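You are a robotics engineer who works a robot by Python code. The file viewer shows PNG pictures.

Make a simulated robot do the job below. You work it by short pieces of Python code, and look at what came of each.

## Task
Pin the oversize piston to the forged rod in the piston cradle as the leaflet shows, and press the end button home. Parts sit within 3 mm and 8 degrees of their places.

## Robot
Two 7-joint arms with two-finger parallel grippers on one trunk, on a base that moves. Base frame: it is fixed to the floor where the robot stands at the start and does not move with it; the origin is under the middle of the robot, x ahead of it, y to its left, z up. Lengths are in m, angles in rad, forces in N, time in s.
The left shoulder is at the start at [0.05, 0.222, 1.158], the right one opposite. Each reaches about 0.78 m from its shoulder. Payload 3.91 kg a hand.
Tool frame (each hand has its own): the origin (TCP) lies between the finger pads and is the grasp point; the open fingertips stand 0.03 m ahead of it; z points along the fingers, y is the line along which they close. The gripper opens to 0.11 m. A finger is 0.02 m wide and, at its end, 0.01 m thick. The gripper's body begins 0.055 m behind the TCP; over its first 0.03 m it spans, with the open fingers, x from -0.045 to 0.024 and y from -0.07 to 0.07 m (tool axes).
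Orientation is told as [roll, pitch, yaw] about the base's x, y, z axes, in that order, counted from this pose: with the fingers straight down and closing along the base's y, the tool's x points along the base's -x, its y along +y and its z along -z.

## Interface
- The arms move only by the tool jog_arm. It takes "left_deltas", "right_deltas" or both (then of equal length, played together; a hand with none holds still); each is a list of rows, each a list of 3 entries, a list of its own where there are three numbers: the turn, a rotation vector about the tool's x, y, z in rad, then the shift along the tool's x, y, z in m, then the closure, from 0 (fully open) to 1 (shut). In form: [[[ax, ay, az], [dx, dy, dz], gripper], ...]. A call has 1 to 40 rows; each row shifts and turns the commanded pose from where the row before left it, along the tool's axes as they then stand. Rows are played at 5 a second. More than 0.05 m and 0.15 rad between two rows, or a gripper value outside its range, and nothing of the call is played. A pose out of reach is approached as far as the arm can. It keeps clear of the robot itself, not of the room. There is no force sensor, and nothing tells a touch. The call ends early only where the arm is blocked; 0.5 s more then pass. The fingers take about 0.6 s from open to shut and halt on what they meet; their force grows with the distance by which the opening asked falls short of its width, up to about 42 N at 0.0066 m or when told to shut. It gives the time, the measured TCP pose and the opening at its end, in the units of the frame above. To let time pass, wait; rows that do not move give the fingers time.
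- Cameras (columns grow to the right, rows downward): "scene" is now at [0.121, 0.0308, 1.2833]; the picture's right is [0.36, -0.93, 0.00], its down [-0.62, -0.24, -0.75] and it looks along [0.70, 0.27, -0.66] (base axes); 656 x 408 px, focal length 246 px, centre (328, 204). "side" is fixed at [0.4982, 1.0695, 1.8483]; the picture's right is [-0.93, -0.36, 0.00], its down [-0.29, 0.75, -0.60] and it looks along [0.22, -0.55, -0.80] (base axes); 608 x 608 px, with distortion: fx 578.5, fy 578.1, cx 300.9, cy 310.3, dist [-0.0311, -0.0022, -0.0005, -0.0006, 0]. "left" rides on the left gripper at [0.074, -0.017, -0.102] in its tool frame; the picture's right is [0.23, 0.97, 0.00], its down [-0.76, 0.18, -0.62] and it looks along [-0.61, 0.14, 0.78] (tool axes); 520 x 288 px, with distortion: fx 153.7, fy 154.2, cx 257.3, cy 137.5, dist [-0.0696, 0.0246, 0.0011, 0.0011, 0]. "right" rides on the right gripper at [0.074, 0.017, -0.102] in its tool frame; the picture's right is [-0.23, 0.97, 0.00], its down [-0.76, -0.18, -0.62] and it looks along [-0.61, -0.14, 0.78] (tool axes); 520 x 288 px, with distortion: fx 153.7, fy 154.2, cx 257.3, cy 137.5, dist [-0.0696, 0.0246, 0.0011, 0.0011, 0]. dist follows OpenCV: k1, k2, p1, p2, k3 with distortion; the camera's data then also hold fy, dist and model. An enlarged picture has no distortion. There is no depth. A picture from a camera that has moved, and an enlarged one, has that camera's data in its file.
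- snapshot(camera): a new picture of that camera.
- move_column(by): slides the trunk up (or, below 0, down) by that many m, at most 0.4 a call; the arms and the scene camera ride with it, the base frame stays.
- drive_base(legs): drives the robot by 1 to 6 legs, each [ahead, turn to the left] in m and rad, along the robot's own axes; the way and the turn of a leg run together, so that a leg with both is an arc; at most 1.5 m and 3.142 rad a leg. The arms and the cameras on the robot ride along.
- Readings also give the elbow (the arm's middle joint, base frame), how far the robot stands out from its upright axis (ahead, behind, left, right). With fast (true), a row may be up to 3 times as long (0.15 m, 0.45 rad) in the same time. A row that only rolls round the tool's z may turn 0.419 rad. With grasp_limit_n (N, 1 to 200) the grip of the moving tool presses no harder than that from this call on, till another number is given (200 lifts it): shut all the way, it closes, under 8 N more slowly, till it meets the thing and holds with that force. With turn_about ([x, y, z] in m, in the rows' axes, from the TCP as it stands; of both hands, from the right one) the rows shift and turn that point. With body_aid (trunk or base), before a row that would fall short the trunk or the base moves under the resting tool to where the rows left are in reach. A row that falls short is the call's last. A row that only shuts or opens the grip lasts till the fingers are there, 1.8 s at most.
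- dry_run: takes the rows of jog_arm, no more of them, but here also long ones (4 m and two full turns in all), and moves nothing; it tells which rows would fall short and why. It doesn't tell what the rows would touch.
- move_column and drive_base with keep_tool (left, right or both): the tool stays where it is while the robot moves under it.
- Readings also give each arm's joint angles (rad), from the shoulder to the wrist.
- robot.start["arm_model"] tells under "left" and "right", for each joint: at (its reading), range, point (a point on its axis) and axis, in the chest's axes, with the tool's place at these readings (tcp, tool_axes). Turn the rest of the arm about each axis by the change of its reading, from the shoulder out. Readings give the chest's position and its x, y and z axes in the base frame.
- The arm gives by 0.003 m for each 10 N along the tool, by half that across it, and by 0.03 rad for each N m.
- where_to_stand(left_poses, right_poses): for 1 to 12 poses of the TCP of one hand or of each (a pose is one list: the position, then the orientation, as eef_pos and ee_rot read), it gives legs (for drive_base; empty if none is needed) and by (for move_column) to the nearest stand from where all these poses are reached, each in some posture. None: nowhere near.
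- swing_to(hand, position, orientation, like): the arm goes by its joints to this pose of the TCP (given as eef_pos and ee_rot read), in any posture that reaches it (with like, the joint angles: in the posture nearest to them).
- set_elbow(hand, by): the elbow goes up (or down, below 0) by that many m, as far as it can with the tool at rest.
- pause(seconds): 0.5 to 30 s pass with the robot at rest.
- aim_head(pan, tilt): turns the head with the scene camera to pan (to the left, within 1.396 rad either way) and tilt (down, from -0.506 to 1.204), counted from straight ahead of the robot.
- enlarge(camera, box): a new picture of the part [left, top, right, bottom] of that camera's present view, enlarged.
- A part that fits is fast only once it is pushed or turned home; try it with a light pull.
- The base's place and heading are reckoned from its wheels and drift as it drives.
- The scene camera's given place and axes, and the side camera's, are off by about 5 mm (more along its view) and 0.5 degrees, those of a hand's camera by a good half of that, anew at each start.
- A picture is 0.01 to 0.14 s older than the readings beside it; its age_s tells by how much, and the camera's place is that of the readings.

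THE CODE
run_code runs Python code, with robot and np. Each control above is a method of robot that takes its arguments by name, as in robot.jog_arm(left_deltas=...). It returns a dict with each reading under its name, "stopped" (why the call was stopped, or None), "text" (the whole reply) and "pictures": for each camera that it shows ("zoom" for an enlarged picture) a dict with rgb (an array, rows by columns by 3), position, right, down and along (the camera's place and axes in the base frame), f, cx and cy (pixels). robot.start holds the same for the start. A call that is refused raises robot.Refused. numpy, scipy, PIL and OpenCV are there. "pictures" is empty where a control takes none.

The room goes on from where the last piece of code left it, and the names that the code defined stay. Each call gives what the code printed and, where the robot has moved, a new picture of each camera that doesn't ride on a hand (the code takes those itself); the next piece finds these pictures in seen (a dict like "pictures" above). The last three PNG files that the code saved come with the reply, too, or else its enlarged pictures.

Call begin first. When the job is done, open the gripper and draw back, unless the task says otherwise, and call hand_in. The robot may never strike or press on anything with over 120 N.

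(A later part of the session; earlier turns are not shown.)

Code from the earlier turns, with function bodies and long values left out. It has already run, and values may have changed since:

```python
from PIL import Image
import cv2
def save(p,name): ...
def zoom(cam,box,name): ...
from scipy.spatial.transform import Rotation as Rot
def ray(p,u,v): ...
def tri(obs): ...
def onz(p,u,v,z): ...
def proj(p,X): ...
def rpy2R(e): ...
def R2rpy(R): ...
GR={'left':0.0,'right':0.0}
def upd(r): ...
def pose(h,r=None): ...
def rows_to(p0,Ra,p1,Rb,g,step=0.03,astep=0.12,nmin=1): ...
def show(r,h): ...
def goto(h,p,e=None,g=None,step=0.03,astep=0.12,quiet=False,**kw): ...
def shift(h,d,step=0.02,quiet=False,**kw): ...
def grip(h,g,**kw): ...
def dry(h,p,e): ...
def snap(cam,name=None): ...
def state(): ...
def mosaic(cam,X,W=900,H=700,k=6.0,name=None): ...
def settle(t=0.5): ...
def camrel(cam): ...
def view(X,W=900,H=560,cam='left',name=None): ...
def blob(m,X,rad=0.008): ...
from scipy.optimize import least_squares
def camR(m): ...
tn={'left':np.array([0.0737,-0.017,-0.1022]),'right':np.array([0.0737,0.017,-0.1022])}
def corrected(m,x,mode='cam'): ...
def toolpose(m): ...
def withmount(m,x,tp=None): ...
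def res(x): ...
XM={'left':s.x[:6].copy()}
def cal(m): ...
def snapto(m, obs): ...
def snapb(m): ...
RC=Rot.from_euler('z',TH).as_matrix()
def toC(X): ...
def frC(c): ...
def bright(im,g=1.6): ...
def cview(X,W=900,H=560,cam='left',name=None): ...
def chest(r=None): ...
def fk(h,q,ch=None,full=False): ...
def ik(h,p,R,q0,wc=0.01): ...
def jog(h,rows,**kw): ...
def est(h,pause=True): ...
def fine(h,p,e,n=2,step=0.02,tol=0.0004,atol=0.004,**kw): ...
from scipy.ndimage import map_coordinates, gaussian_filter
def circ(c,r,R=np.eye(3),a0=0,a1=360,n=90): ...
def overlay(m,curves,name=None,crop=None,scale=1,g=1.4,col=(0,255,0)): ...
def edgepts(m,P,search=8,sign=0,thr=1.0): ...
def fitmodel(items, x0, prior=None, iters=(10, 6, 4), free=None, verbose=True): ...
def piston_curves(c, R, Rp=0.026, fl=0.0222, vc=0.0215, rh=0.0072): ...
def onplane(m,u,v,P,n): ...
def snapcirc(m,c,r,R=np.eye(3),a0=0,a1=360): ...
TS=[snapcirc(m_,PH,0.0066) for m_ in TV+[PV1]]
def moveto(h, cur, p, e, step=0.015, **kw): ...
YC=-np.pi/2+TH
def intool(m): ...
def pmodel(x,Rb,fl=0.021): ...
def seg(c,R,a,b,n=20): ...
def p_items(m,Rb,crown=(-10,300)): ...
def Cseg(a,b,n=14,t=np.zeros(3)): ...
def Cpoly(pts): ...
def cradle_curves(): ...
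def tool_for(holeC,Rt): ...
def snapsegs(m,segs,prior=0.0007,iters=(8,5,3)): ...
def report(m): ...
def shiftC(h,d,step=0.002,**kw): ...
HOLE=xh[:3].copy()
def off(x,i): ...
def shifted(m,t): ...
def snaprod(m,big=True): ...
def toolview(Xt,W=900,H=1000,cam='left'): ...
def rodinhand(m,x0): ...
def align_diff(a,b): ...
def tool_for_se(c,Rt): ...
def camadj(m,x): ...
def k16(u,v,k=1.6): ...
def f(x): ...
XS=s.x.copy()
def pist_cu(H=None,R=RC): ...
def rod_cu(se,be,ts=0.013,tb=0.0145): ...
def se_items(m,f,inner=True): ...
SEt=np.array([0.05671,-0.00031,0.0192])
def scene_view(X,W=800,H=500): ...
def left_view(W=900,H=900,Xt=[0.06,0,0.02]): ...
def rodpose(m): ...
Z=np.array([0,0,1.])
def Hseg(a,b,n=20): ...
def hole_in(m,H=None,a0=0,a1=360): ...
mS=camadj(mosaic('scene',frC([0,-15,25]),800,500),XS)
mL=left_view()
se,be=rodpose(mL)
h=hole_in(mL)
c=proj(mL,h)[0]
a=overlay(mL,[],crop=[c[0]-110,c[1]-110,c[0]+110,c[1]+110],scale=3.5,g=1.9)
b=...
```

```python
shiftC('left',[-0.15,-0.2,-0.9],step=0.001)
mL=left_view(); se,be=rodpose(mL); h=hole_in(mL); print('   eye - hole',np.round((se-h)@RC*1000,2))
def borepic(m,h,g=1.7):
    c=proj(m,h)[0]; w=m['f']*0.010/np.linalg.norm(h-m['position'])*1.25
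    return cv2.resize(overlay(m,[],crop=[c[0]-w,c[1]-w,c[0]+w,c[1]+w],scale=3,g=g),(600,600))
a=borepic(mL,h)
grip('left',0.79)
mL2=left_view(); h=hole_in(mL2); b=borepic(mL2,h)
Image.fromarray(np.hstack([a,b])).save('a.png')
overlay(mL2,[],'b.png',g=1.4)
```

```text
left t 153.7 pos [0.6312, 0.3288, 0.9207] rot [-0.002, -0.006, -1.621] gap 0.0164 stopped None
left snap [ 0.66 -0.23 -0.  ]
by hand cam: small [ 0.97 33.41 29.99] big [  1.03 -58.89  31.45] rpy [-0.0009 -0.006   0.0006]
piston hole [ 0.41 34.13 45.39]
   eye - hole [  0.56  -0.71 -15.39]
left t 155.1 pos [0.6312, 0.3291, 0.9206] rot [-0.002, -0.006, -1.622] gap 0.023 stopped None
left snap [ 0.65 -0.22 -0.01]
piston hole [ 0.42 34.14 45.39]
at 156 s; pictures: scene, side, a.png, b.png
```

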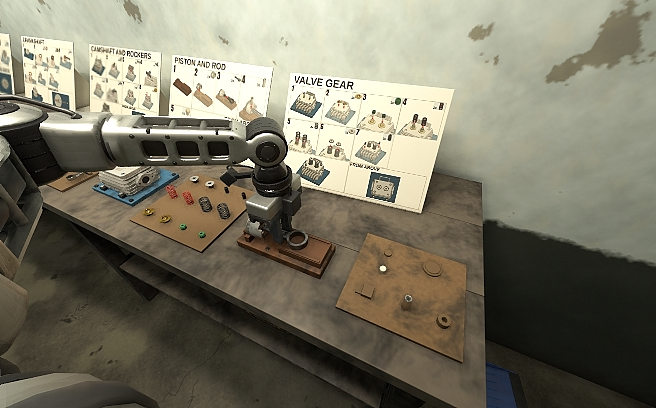

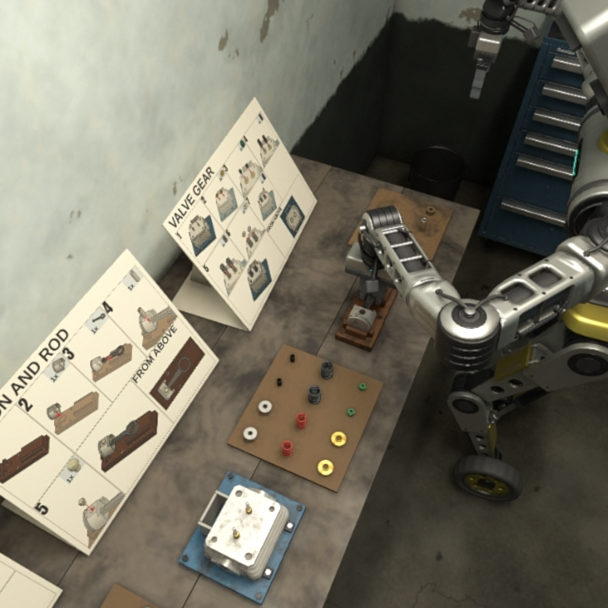

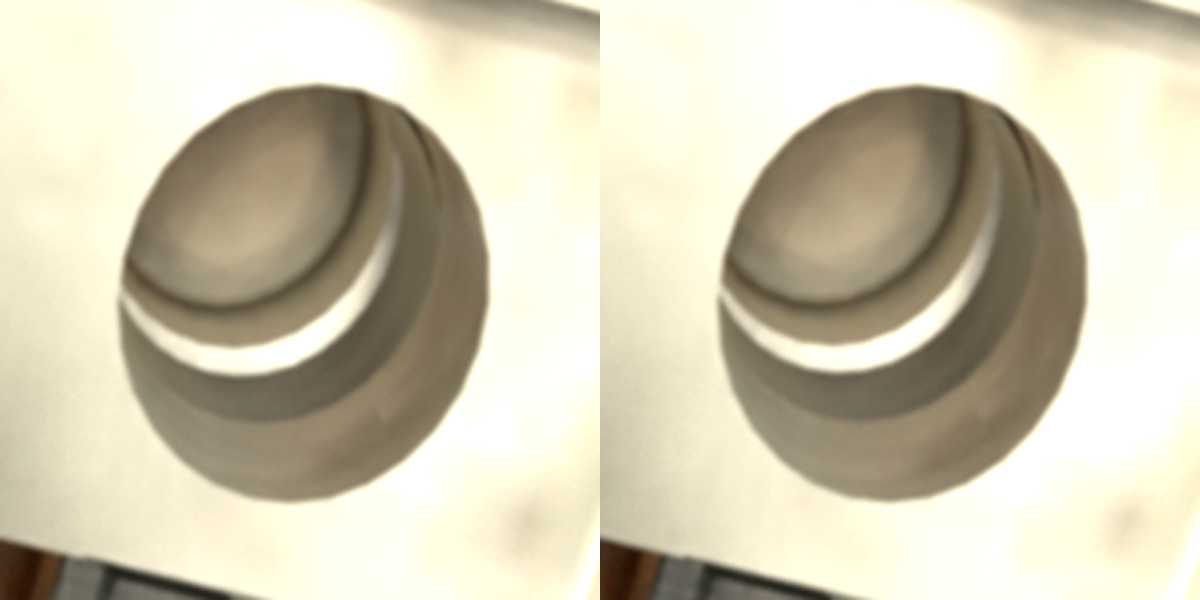

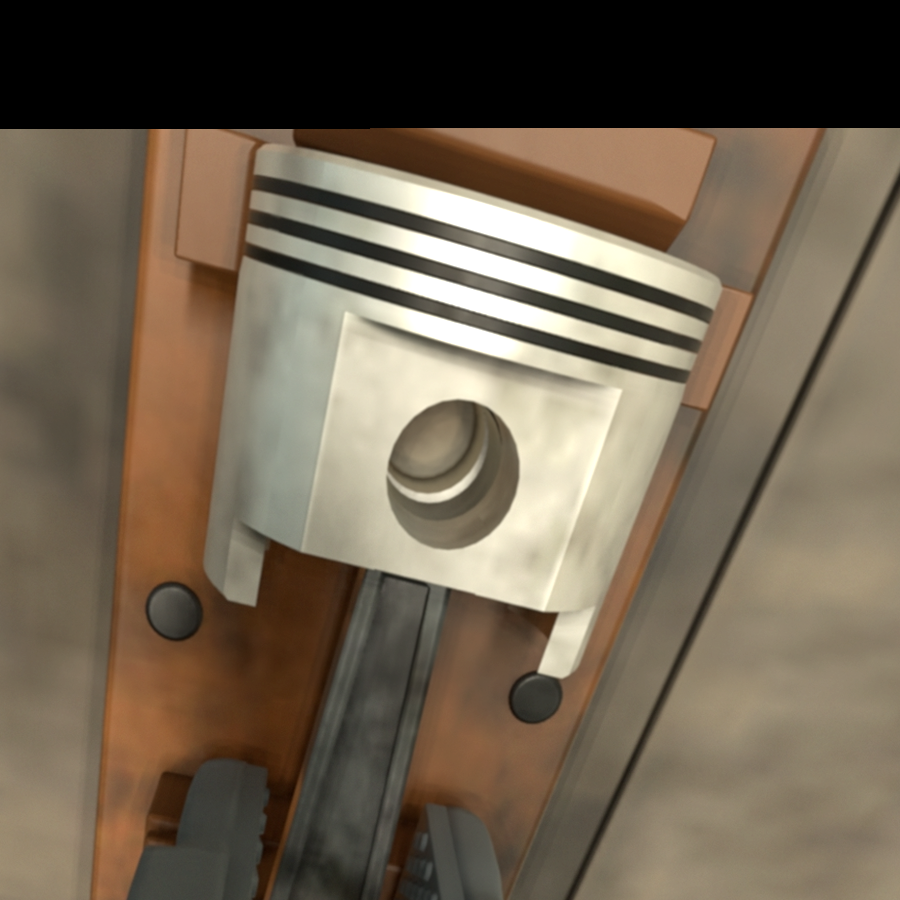

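```python
def eye_off(m,h):
    a=fitmodel([(m,lambda x:circ(h-Z*0.0284+RC@[x[0],x[1],0],0.00663,RC,235,350),)],[0,0],prior=[0.0005]*2,iters=(3,2),verbose=False)
    return a
def shank_shift(ref,m):
    # shift of the shank in the hand between two hand pictures, in tool x,y (m)
    rt,mt=intool(ref),intool(m)
    xs=np.arange(0.026,0.0425,0.0001); ys=np.arange(-0.0052,0.0046,0.0001)
    X,Y=np.meshgrid(xs,ys)
    def samp(mm,dx,dy):
        q=proj(mm,np.stack([X.ravel()+dx,Y.ravel()+dy,np.full(X.size,0.0205)],1))
        g=gaussian_filter(mm['rgb'].astype(float).mean(2),1); v=map_coordinates(g,[q[:,1],q[:,0]],order=1); return (v-v.mean())/v.std()
    a=samp(rt,0,0)
    s=least_squares(lambda d:samp(mt,d[0]*1e-3,d[1]*1e-3)-a,[0,0],diff_step=None,x_scale=0.1,jac='3-point')
    print('shank shift in hand mm',np.round(s.x,2),'cost',round(float(np.sqrt(np.mean(s.fun**2))),2)); return s.x*1e-3
REF=mL
d=shank_shift(REF,mL2)
grip('left',1.0,grasp_limit_n=15); settle(1.0)
mL=left_view(); d=shank_shift(REF,mL)
SEt2=SEt+[d[0],d[1],0]
def eyeerr(m):
    p,R=m['tool']; h=hole_in(m); e=(p+R@SEt2-h)@RC*1000; print('   eye - hole',np.round(e,2)); return e,h
e,h=eyeerr(mL); pics=[borepic(mL,h)]
shiftC('left',[-0.8*e[0],-0.8*e[1],0],step=0.001)
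mL=left_view(); e,h=eyeerr(mL); pics.append(borepic(mL,h)); shank_shift(REF,mL)
Image.fromarray(np.hstack(pics)).save('a.png')
```

```text
shank shift in hand mm [-0.28  0.03] cost 0.23
left t 156.4 pos [0.631, 0.3291, 0.9204] rot [-0.002, -0.007, -1.622] gap 0.0168 stopped None
left snap [ 0.64 -0.24 -0.  ]
shank shift in hand mm [-0.31  0.04] cost 0.15
piston hole [ 0.45 34.15 45.39]
   eye - hole [  0.47  -0.72 -15.61]
left t 158.4 pos [0.6322, 0.3294, 0.9198] rot [-0.001, -0.007, -1.622] gap 0.0168 stopped None
left snap [ 0.57  0.06 -0.09]
piston hole [ 0.48 34.11 45.39]
   eye - hole [  0.17   0.12 -15.84]
shank shift in hand mm [-0.73  0.05] cost 0.45
at 159 s; pictures: scene, side, a.png
```

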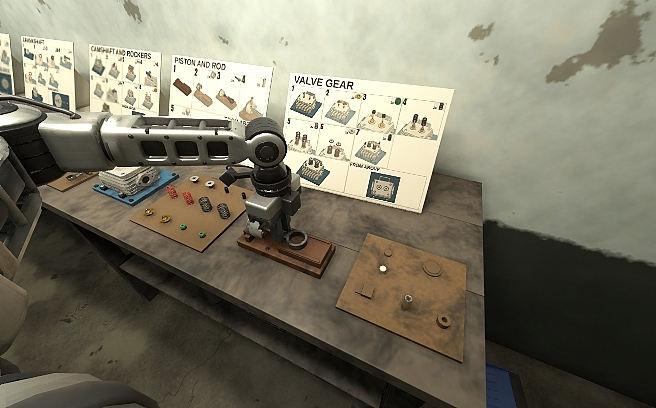

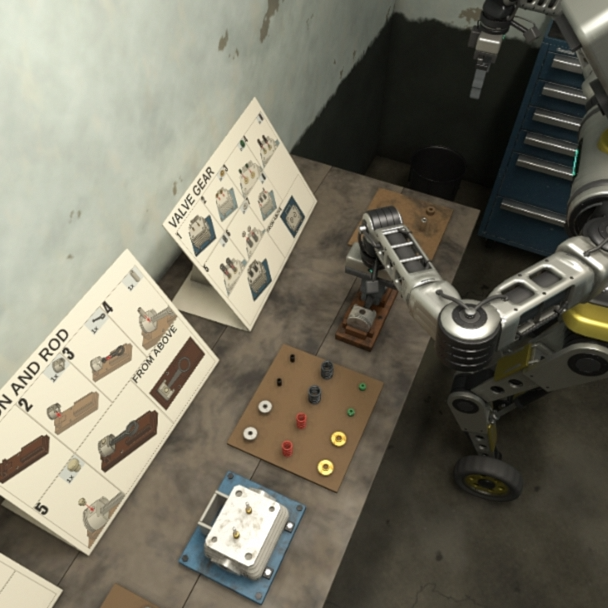

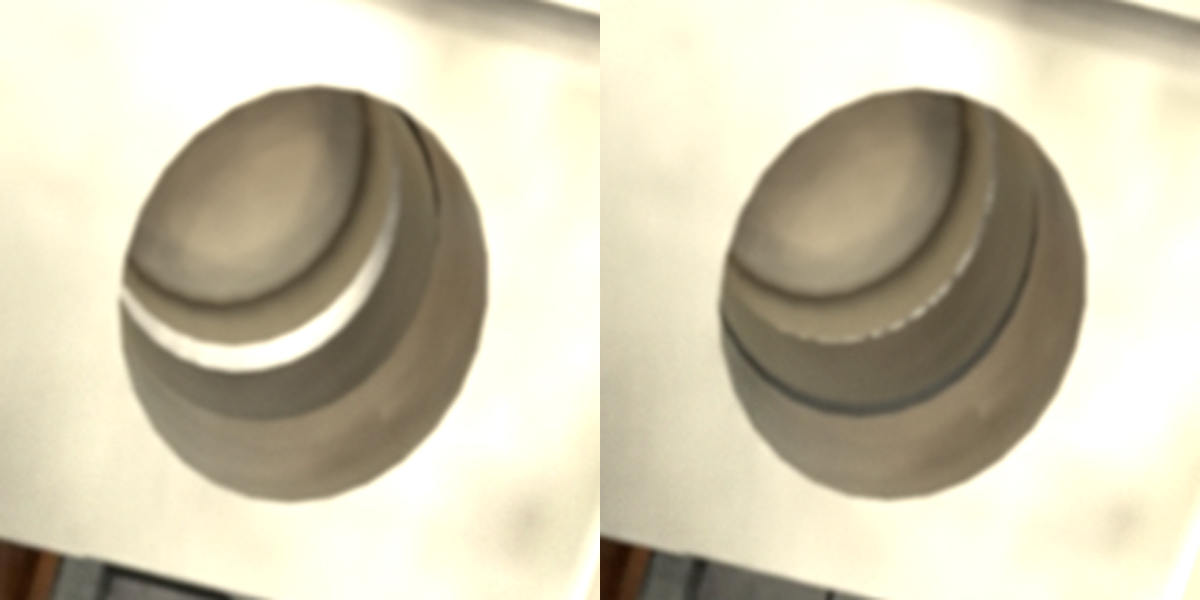

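```python
grip('left',0.77)
mL=left_view(); h=hole_in(mL); pics=[borepic(mL,h)]
shift('left',[0,0,0.04],step=0.006)
# camera straight over the hole, tool pitched so that the hole is well in the picture
Rv_=rpy2R([0,0,YC])
camt=tn['left']+XM['left'][:3]
goto('left',HOLE+[0,0,0.140]-Rv_@camt,Rv_)
mL=left_view(); h=hole_in(mL); pics.append(borepic(mL,h,1.9)); print(toC(mL['position']))
Image.fromarray(np.hstack(pics)).save('a.png')
mS=camadj(mosaic('scene',frC([0,-15,25]),800,500),XS); overlay(mS,[],'b.png',scale=1.4,g=1.6)
```

```text
left t 159.5 pos [0.6319, 0.3291, 0.9207] rot [-0.002, -0.007, -1.622] gap 0.0255 stopped None
left snap [ 0.39  0.42 -0.18]
piston hole [ 0.52 34.16 45.39]
left t 161.8 pos [0.6305, 0.3296, 0.96] rot [-0.001, -0.007, -1.622] gap 0.0258 stopped None
left t 162.5 pos [0.6482, 0.3149, 0.9541] rot [-0.006, 0.001, -1.62] gap 0.0258 stopped None
left snap [0.41 0.29 0.05]
piston hole [ 0.36 34.09 45.39]
[  1.6392  34.9029 184.9799]
at 163 s; pictures: scene, side, a.png, b.png
```

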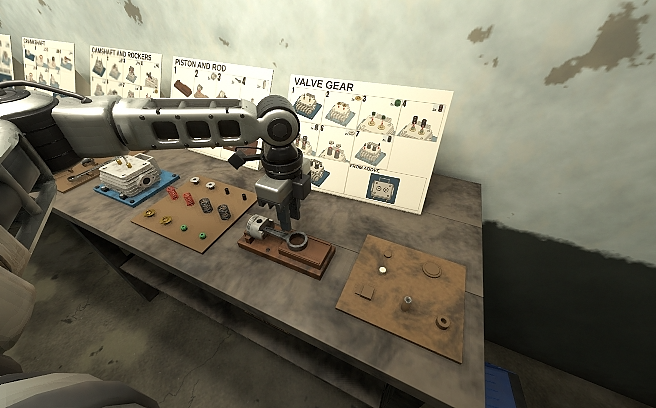

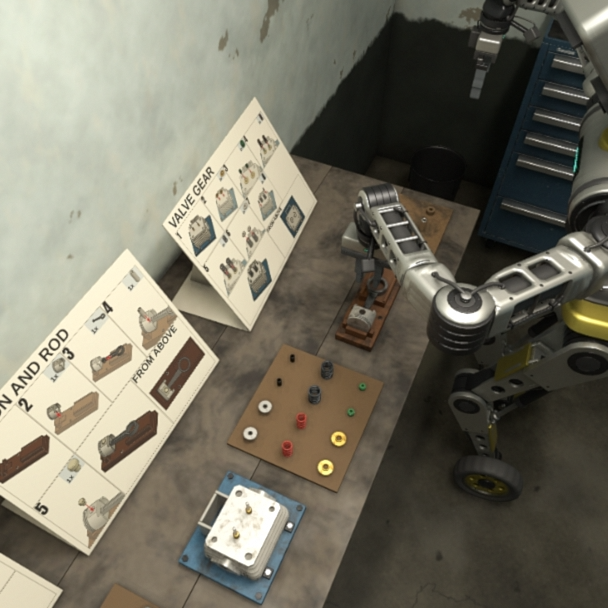

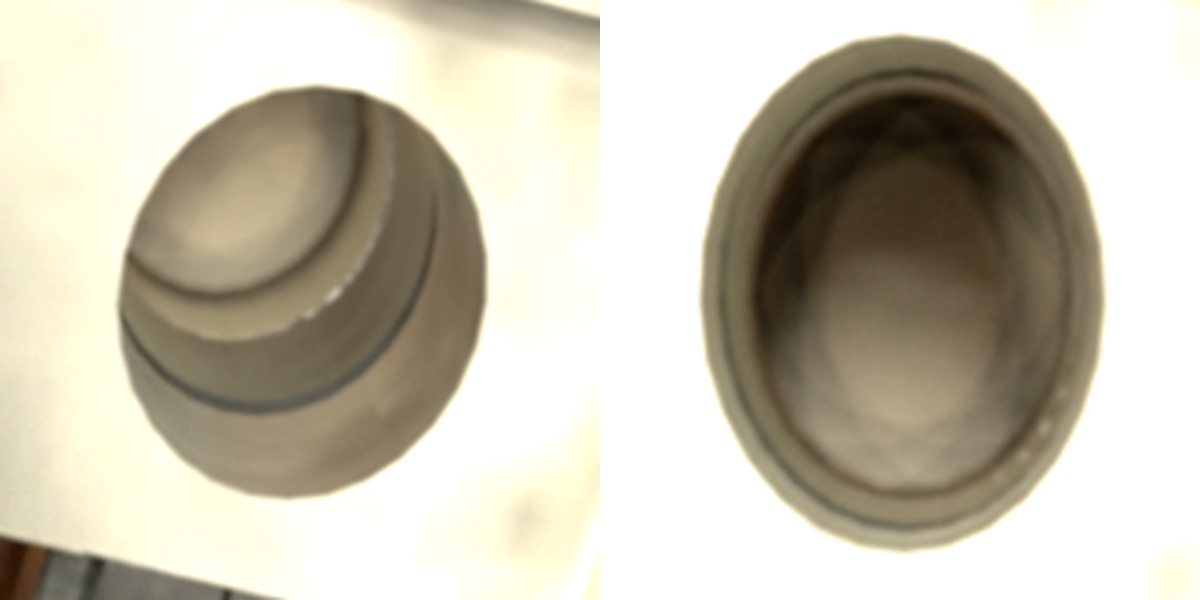

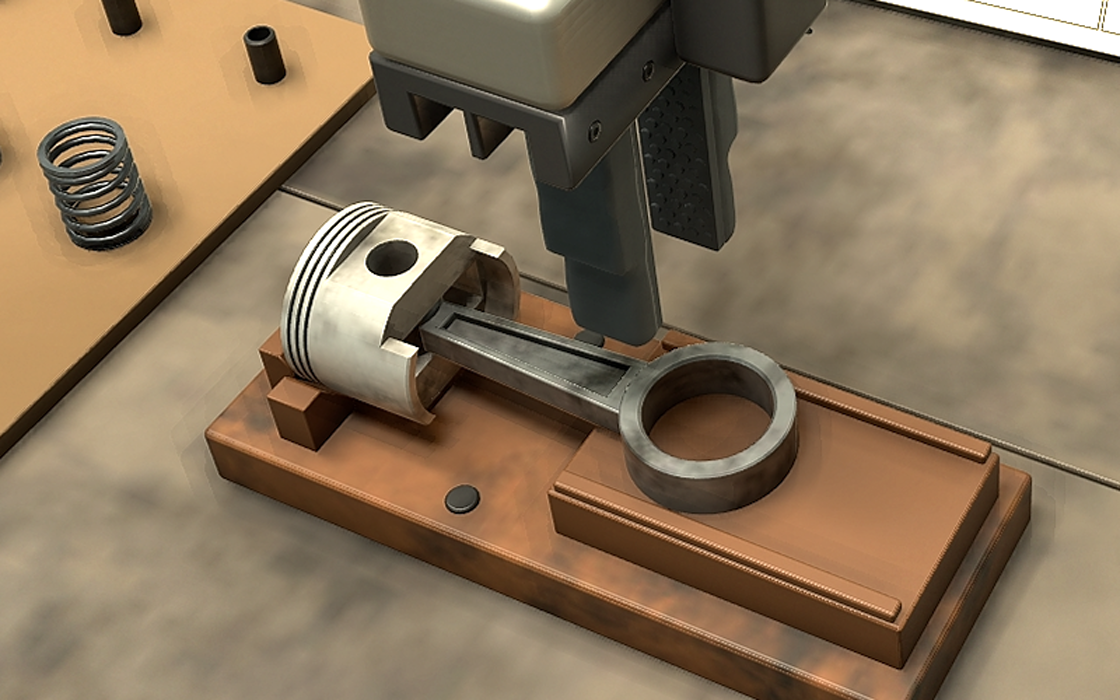

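```python
HOLE=frC([0.38,34.1,45.39])
PT=np.array([0.5866,0.0588,0.8887])
shift('left',[0,0,0.02])
GR['left']=0.6
PV=[]
goto('left',PT+[0.0,0,0.075],[0,0,0]); 
goto('left',PT+[0.0,0,0.052],[0,0,0]); PV.append(cview(PT-[0,0,0.012],500,500))
goto('left',PT+[0.0,0,0.052],[0,0,np.pi/2-0.1]); PV.append(cview(PT-[0,0,0.012],500,500))
goto('left',PT+[0.0,0,0.052],[0,0,0]);
goto('left',PT+[0.0,0,0.052],[0,0,YC]); PV.append(cview(PT-[0,0,0.012],500,500))
ims=[overlay(m,[circ(PT,0.0063),(circ(PT-Z*0.033,0.0063),(255,0,0))],crop=[130,100,370,400],scale=2.2,g=1.6) for m in PV]
Image.fromarray(np.hstack(ims)).save('a.png')
ims=[overlay(m,[],crop=[130,100,370,400],scale=2.2,g=1.6) for m in PV]
Image.fromarray(np.hstack(ims)).save('b.png')
```

```text
left t 163.7 pos [0.6456, 0.3147, 0.9733] rot [-0.004, 0.001, -1.62] gap 0.0258 stopped None
left t 166.8 pos [0.5862, 0.0583, 0.9659] rot [0.0, -0.006, 0.0] gap 0.0436 stopped None
left t 167.5 pos [0.5882, 0.0603, 0.9391] rot [-0.003, 0.002, 0.002] gap 0.0436 stopped None
left t 171.1 pos [0.5858, 0.0572, 0.9406] rot [0.001, -0.005, 1.47] gap 0.0436 stopped None
left t 174.5 pos [0.5871, 0.059, 0.9414] rot [-0.002, -0.002, 0.001] gap 0.0436 stopped None
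left t 177.8 pos [0.5872, 0.0591, 0.9418] rot [0.004, -0.001, -1.626] gap 0.0436 stopped None
at 178 s; pictures: scene, side, a.png, b.png
```

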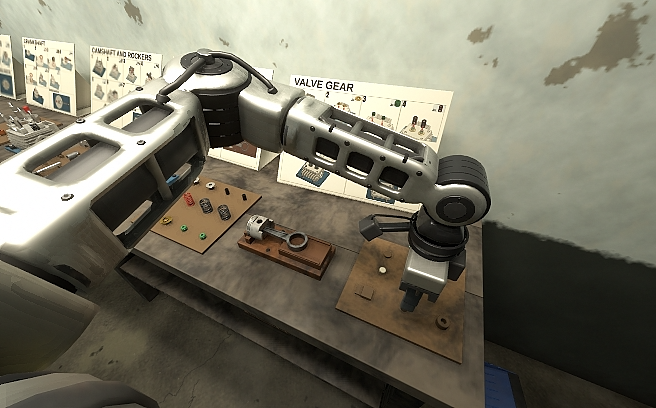

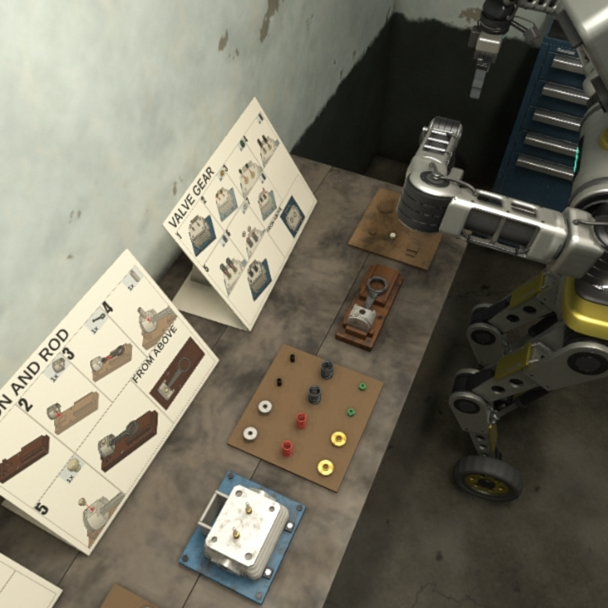

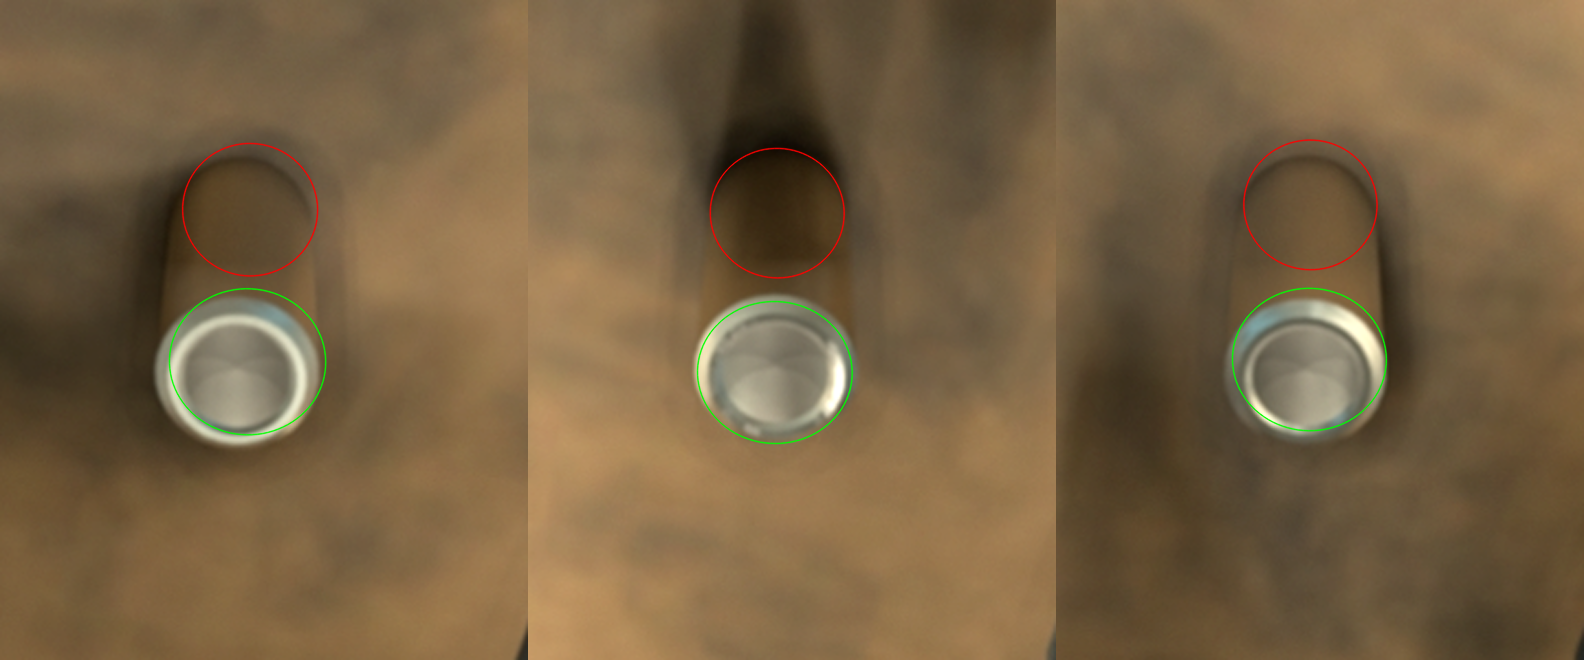

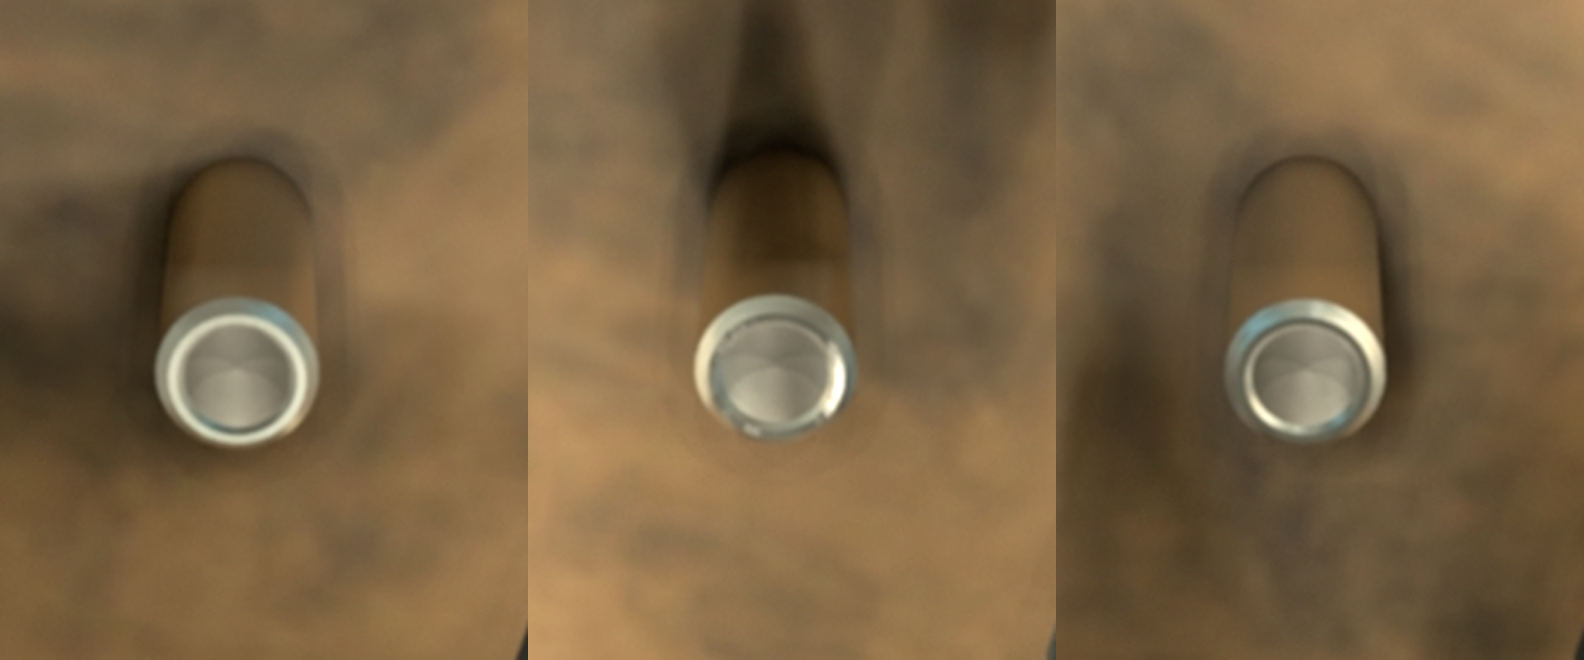

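```python
def o3(x,i): return x[4+3*i:7+3*i]
VV=PV+[TS[0],TS[1],TS[2]]
xq=fitmodel([(m_,lambda x,i=i:circ(x[:3]+o3(x,i),x[3]),-1) for i,m_ in enumerate(VV)],np.r_[PT,0.0065,np.zeros(18)],prior=[0.01]*4+[0.0002]*18,iters=(8,5,3))
PC=xq[:3].copy()   # centre of the circle where the top chamfer meets the barrel
m=shifted(PV[2],o3(xq,2))
fitmodel([(m,lambda x:circ(PC+Z*x[0],xq[3],RC,20,160))],[-0.030],iters=(6,3))
fitmodel([(m,lambda x:circ(PC+Z*x[0],x[1],RC))],[0.001,0.0045],iters=(3,2))
print(m['tool'][0]-PC,R2rpy(m['tool'][1]))
Gp=PC+[0,0,0.0012+0.030-0.0115]
Rt=rpy2R([0,0,YC])
GR['left']=0.72
cur=moveto('left',m['tool'],Gp+[0,0,0.017],Rt,step=0.006)
def snappin(m):
    x=fitmodel([(m,lambda x:circ(PC+x,xq[3]),-1)],[0,0,0],prior=[0.0001]*3,iters=(10,6,3),verbose=False); return shifted(m,x)
m=snappin(cview(PC-[0,0,0.012],500,500)); print(m['tool'][0]-Gp,R2rpy(m['tool'][1])-[0,0,YC])
overlay(m,[circ(PC,xq[3])],'a.png',scale=1.5)
```

```text
fit [586.95  58.53 890.15   4.8    0.63  -0.27  -0.07   0.14  -0.85   0.17
  -0.23   0.     0.09   0.13   0.37  -0.05  -0.33  -0.    -0.04  -0.1
   0.53  -0.03] med px 0.46 n 440
fit [-33.24] med px 0.44 n 90
fit [0.47 4.7 ] med px 0.37 n 90
[0.0004 0.001  0.0511] [ 0.0028 -0.0003 -1.6249]
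left t 179.2 pos [0.5862, 0.0579, 0.9247] rot [-0.005, -0.003, -1.618] gap 0.0305 stopped None
[-0.0001 -0.0001  0.0153] [-0.0049 -0.0044  0.0054]
at 180 s; pictures: scene, side, a.png
```

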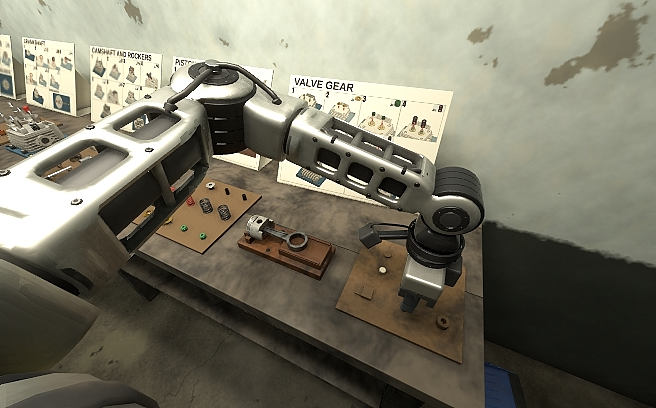

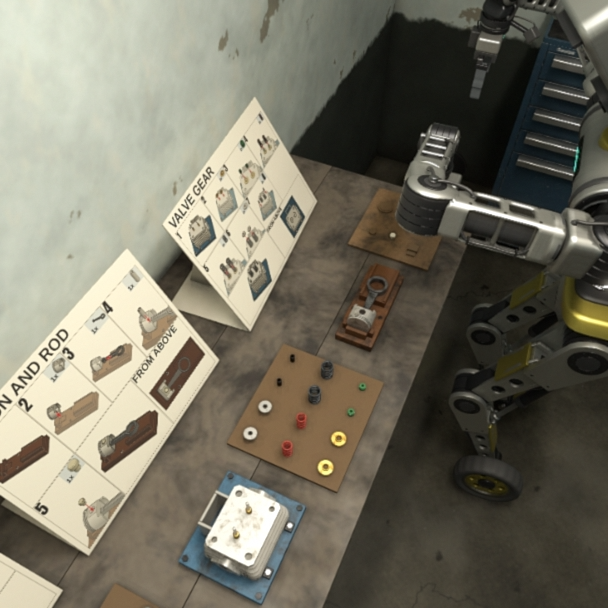

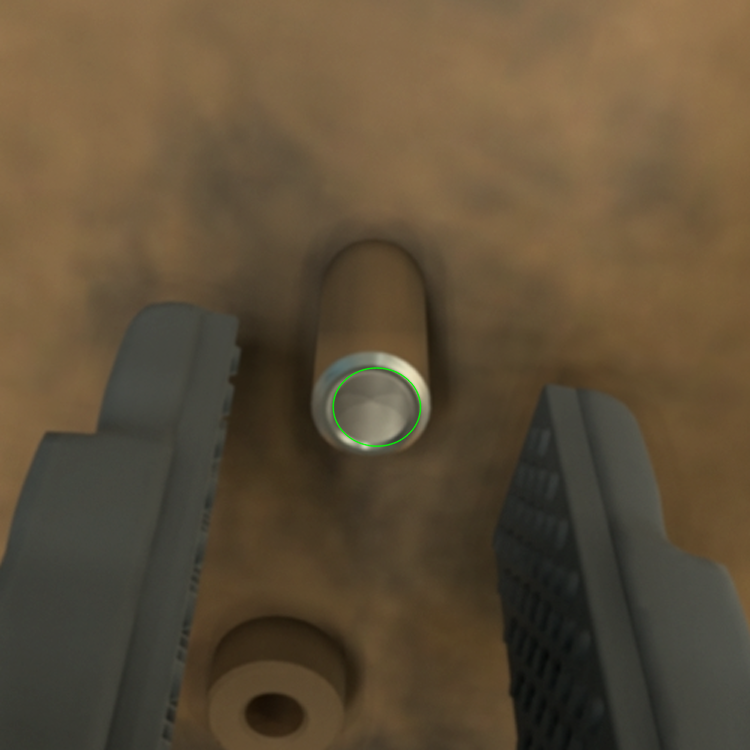

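```python
def chroma(m):
    im=m['rgb'].astype(float); c=(im[...,0]-im[...,2])/(im[...,0]+im[...,2]+4)*500
    o={k:v for k,v in m.items() if k!='_g'}; o['rgb']=np.dstack([np.clip(c+30,0,255)]*3).astype(np.uint8); return o
m_last=cview(PC-[0,0,0.012],500,500)
VV=[chroma(v) for v in PV+[TS[0],TS[1],TS[2],m_last]]
xq=fitmodel([(m_,lambda x,i=i:circ(x[:3]+o3(x,i),x[3])) for i,m_ in enumerate(VV)],np.r_[PT,0.0065,np.zeros(21)],prior=[0.01]*4+[0.0002]*21,iters=(8,5,3))
PC=xq[:3].copy()
m=shifted(m_last,o3(xq,6))
xb=fitmodel([(m,lambda x:circ(PC+Z*x[0],xq[3],RC,20,160))],[-0.030],iters=(6,3))
Gp=PC+[0,0,0.0012+0.030-0.0115]
print(m['tool'][0]-Gp,R2rpy(m['tool'][1])-[0,0,YC])
Image.fromarray(np.hstack([overlay(m,[circ(PC,xq[3]),circ(PC+Z*xb[0],xq[3])],crop=[150,120,350,340],scale=3),overlay(chroma(m),[],crop=[150,120,350,340],scale=3,g=1)])).save('a.png')
```

```text
fit [586.54  58.38 889.65   6.55   0.59  -0.32   0.15   0.07  -0.08  -0.96
  -0.16  -0.15   0.07  -0.27   0.32   0.18   0.02   0.05  -0.06  -0.06
   0.46  -0.15   0.07  -0.01   0.02] med px 0.48 n 630
fit [-31.2] med px 0.27 n 90
[0.0006 0.0001 0.0159] [-0.0048 -0.0043  0.0055]
at 180 s; pictures: scene, side, a.png
```

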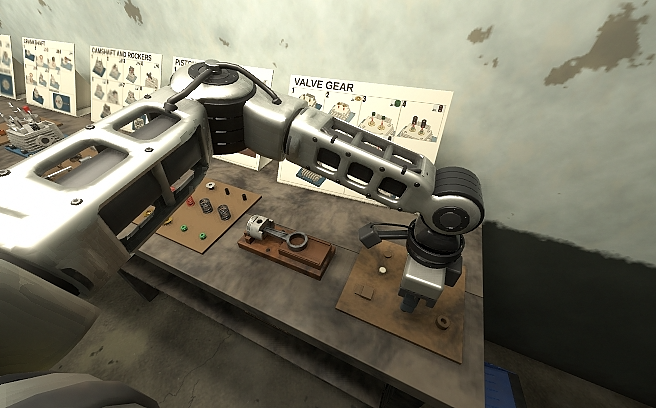

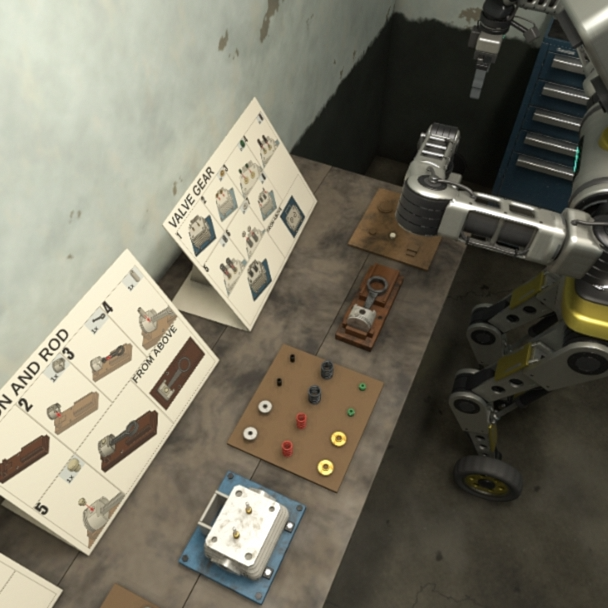

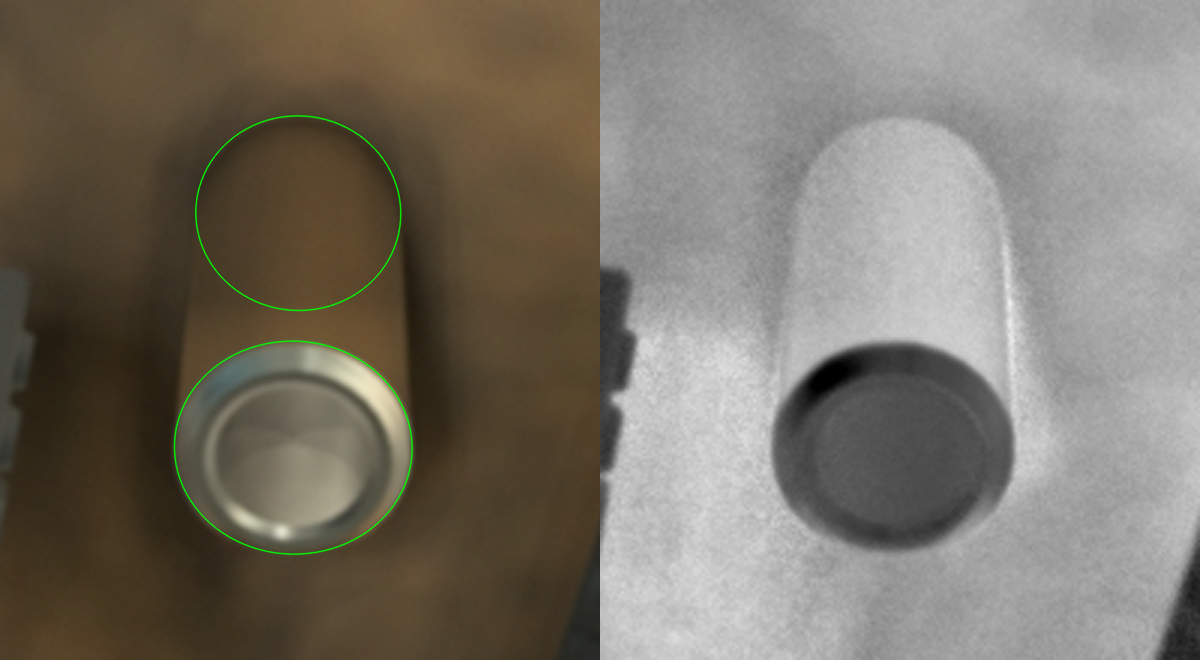

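```python
def snappin(m):
    c=chroma(m); x=fitmodel([(c,lambda x:circ(PC+x,xq[3]))],[0,0,0],prior=[0.0001]*3,iters=(10,6,3),verbose=False); return shifted(m,x)
Gp=Gp+[0.0003,0,0]
cur=moveto('left',m['tool'],Gp,Rt,step=0.004)
m=snappin(cview(PC-[0,0,0.012],500,500)); print(m['tool'][0]-Gp,R2rpy(m['tool'][1])-[0,0,YC])
overlay(m,[circ(PC,xq[3]),circ(PC+Z*xb[0],xq[3])],'a.png',scale=1.5,g=1.8)
```

```text
left t 181.4 pos [0.5866, 0.0594, 0.9105] rot [-0.002, 0.009, -1.627] gap 0.0305 stopped None
[-0.0002  0.0008  0.0015] [-0.0016  0.0096 -0.0042]
at 182 s; pictures: scene, side, a.png
```

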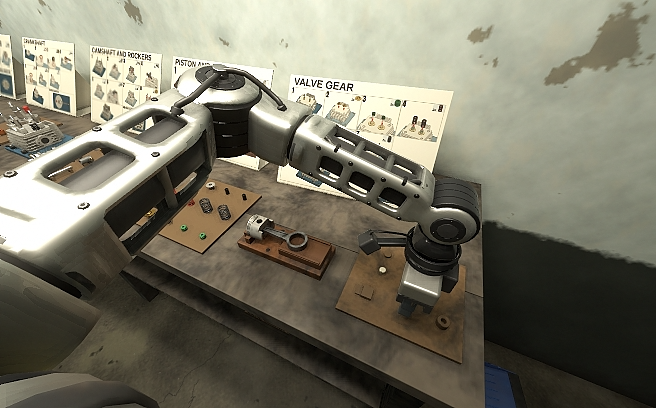

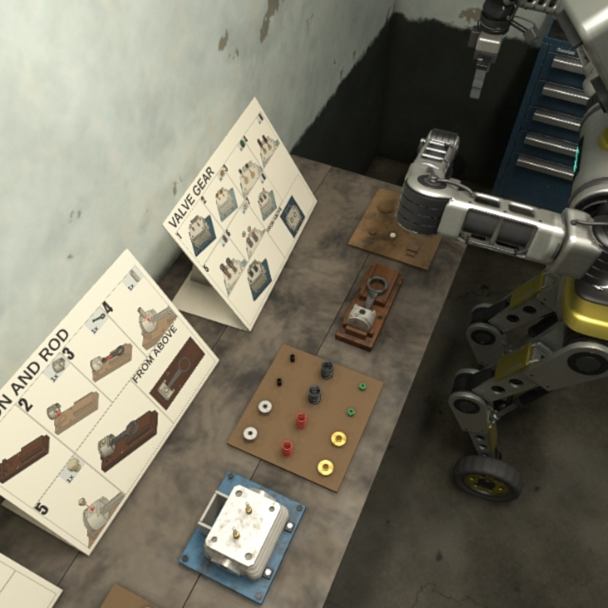

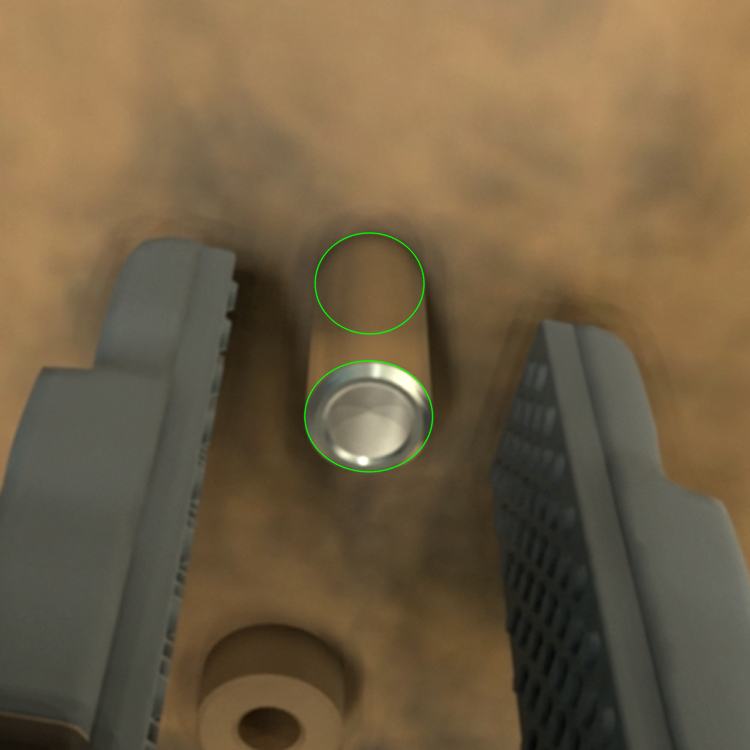

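```python
p0,Ra=m['tool']
cur=moveto('left',m['tool'],p0+[0.0002,-0.0004,-0.0013],Rot.from_rotvec([0,-0.004,0]).as_matrix()@Ra,step=0.002)
m=snappin(cview(PC-[0,0,0.012],500,500)); print(m['tool'][0]-Gp,R2rpy(m['tool'][1])-[0,0,YC]); PG0=m
grip('left',0.84,grasp_limit_n=7)
grip('left',1.0,grasp_limit_n=7)
grip('left',1.0,grasp_limit_n=25); settle(0.6)
PG1=toolview([0,0,0.033],500,500)
shift('left',[0,0,0.015],step=0.004)
PG2=toolview([0,0,0.033],500,500)
pt,Rt_=PG0['tool']; PCt=Rt_.T@(PC-pt); axt=Rt_.T@-Z; print('pin rim in tool',PCt,axt)
cu=[circ(PCt,xq[3]),circ(PCt+axt*0.0312,xq[3])]
Image.fromarray(np.hstack([overlay(intool(v),cu,crop=[130,100,370,400],scale=2.2,g=1.8) for v in (PG0,PG1,PG2)])).save('a.png')
```

```text
left t 182.2 pos [0.5858, 0.0592, 0.9099] rot [-0.002, 0.01, -1.627] gap 0.0305 stopped None
[-0.0003  0.0012  0.001 ] [-0.002   0.0096 -0.0039]
left t 183.7 pos [0.5874, 0.0579, 0.9089] rot [0.009, 0.005, -1.625] gap 0.0189 stopped None
left t 184.5 pos [0.5874, 0.0578, 0.909] rot [0.009, 0.005, -1.625] gap 0.0126 stopped None
left t 184.8 pos [0.5874, 0.0578, 0.909] rot [0.009, 0.005, -1.625] gap 0.0118 stopped None
left t 187.0 pos [0.5858, 0.0579, 0.9229] rot [0.009, 0.005, -1.625] gap 0.0118 stopped None
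pin rim in tool [-0.0013  0.0001  0.0207] [-0.0096  0.002   1.    ]
at 188 s; pictures: scene, side, a.png
```

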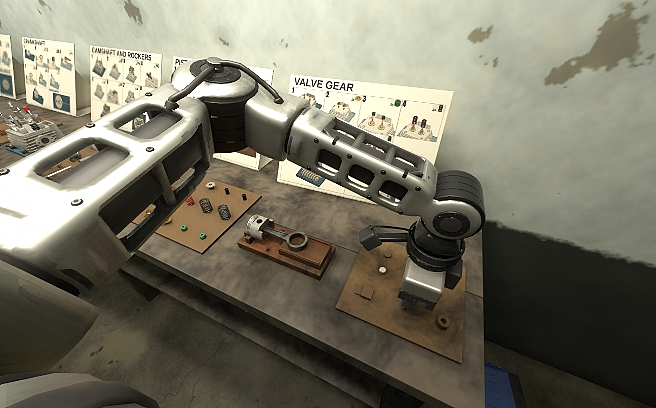

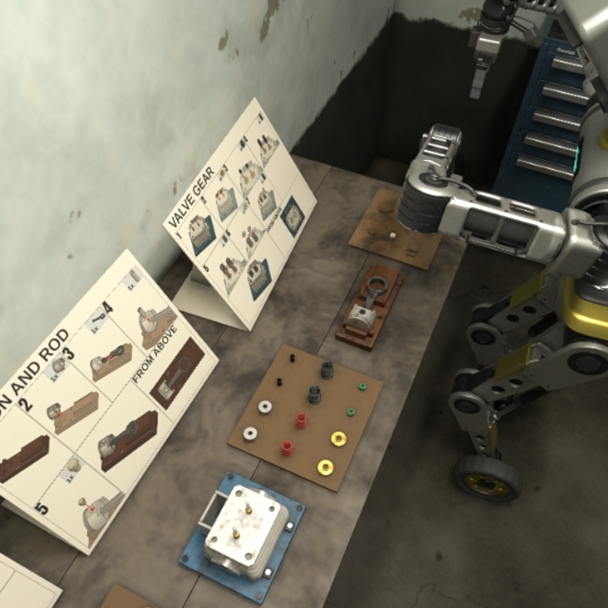

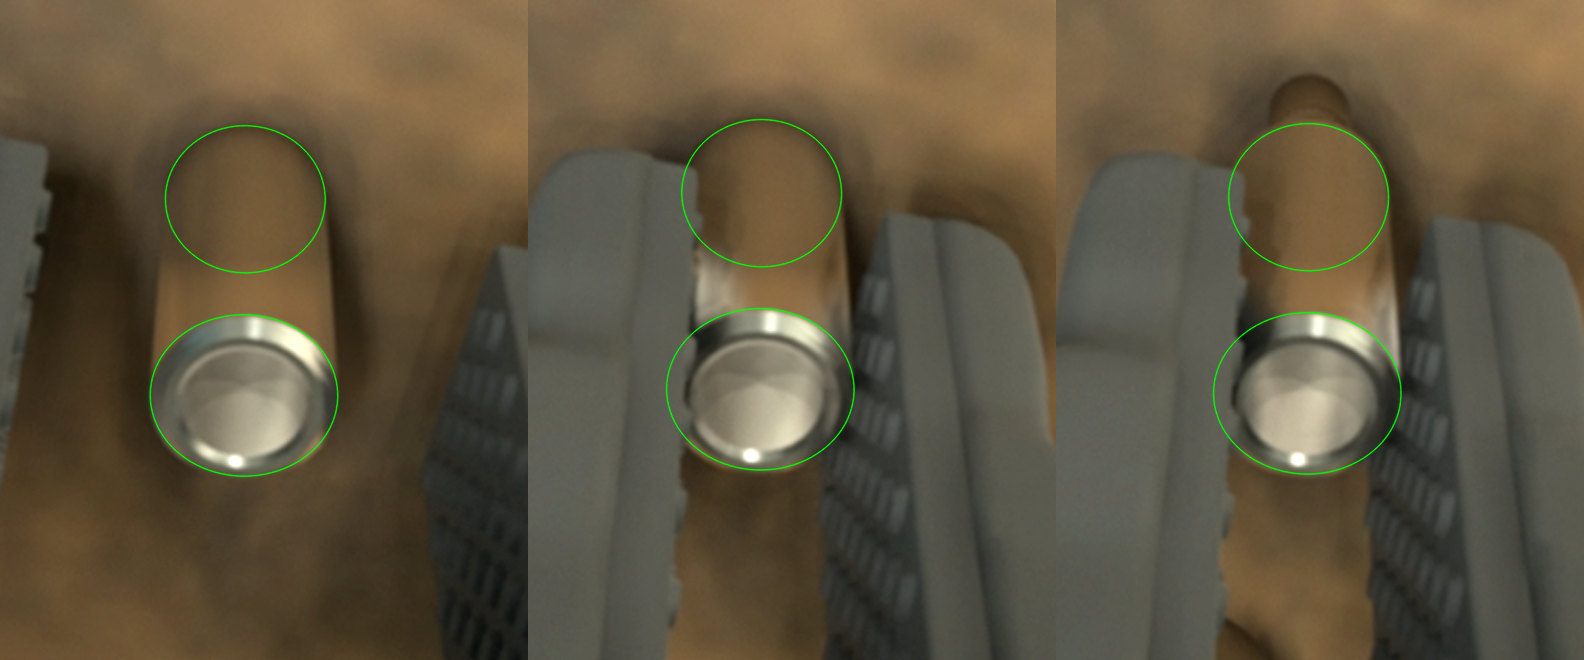

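```python
shift('left',[0,0,0.06],step=0.012)
PBt=PCt+np.array([-0.005,0,1])*0.0312+[0,-0.0002,0]    # lower rim centre in the tool frame
Rt=rpy2R([0,0.005,YC])
goto('left',HOLE+[0,0,0.03]-Rt@PBt,Rt,step=0.025)
p0,Ra=est('left')
cur=moveto('left',(p0,Ra),HOLE+[0,0,0.008]-Rt@PBt,Rt,step=0.005)
def both(k=1):
    mL=toolview([0,0,0.045],900,700)
    mL=snapb(mL); print('left snap',np.round(mL.get('snap',np.zeros(3))*1000,2))
    mS=camadj(mosaic('scene',HOLE+[0,0,0.005],500,380),XS)
    return mL,mS
mL,mS=both()
p,R=mL['tool']; pb=p+R@PBt; pc=p+R@PCt; print('rim - hole',np.round((pb-HOLE)@RC*1000,2),R2rpy(R)-[0,0,YC])
cu=[circ(HOLE,0.00663),(circ(pb,0.0065),(255,0,0)),(circ(pc,0.0065),(255,0,0))]
overlay(mL,cu,'a.png',g=1.5)
Image.fromarray(np.hstack([overlay(mS,cu,crop=[170,100,330,260],scale=5,g=1.5),overlay(mS,[],crop=[170,100,330,260],scale=5,g=1.5)])).save('b.png')
mD=mosaic('side',HOLE,400,400); overlay(mD,[],'c.png',scale=2)
```

```text
left t 188.9 pos [0.5881, 0.0572, 0.9842] rot [0.009, 0.005, -1.625] gap 0.0118 stopped None
left t 192.3 pos [0.6324, 0.3892, 0.9979] rot [-0.003, 0.006, -1.624] gap 0.0118 stopped None
left t 194.1 pos [0.6351, 0.3883, 0.9758] rot [-0.002, 0.005, -1.617] gap 0.0118 stopped None
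left snap [0. 0. 0.]
rim - hole [0.69 0.24 7.19] [-0.0011  0.0054  0.0049]
at 195 s; pictures: scene, side, a.png, b.png, c.png
```

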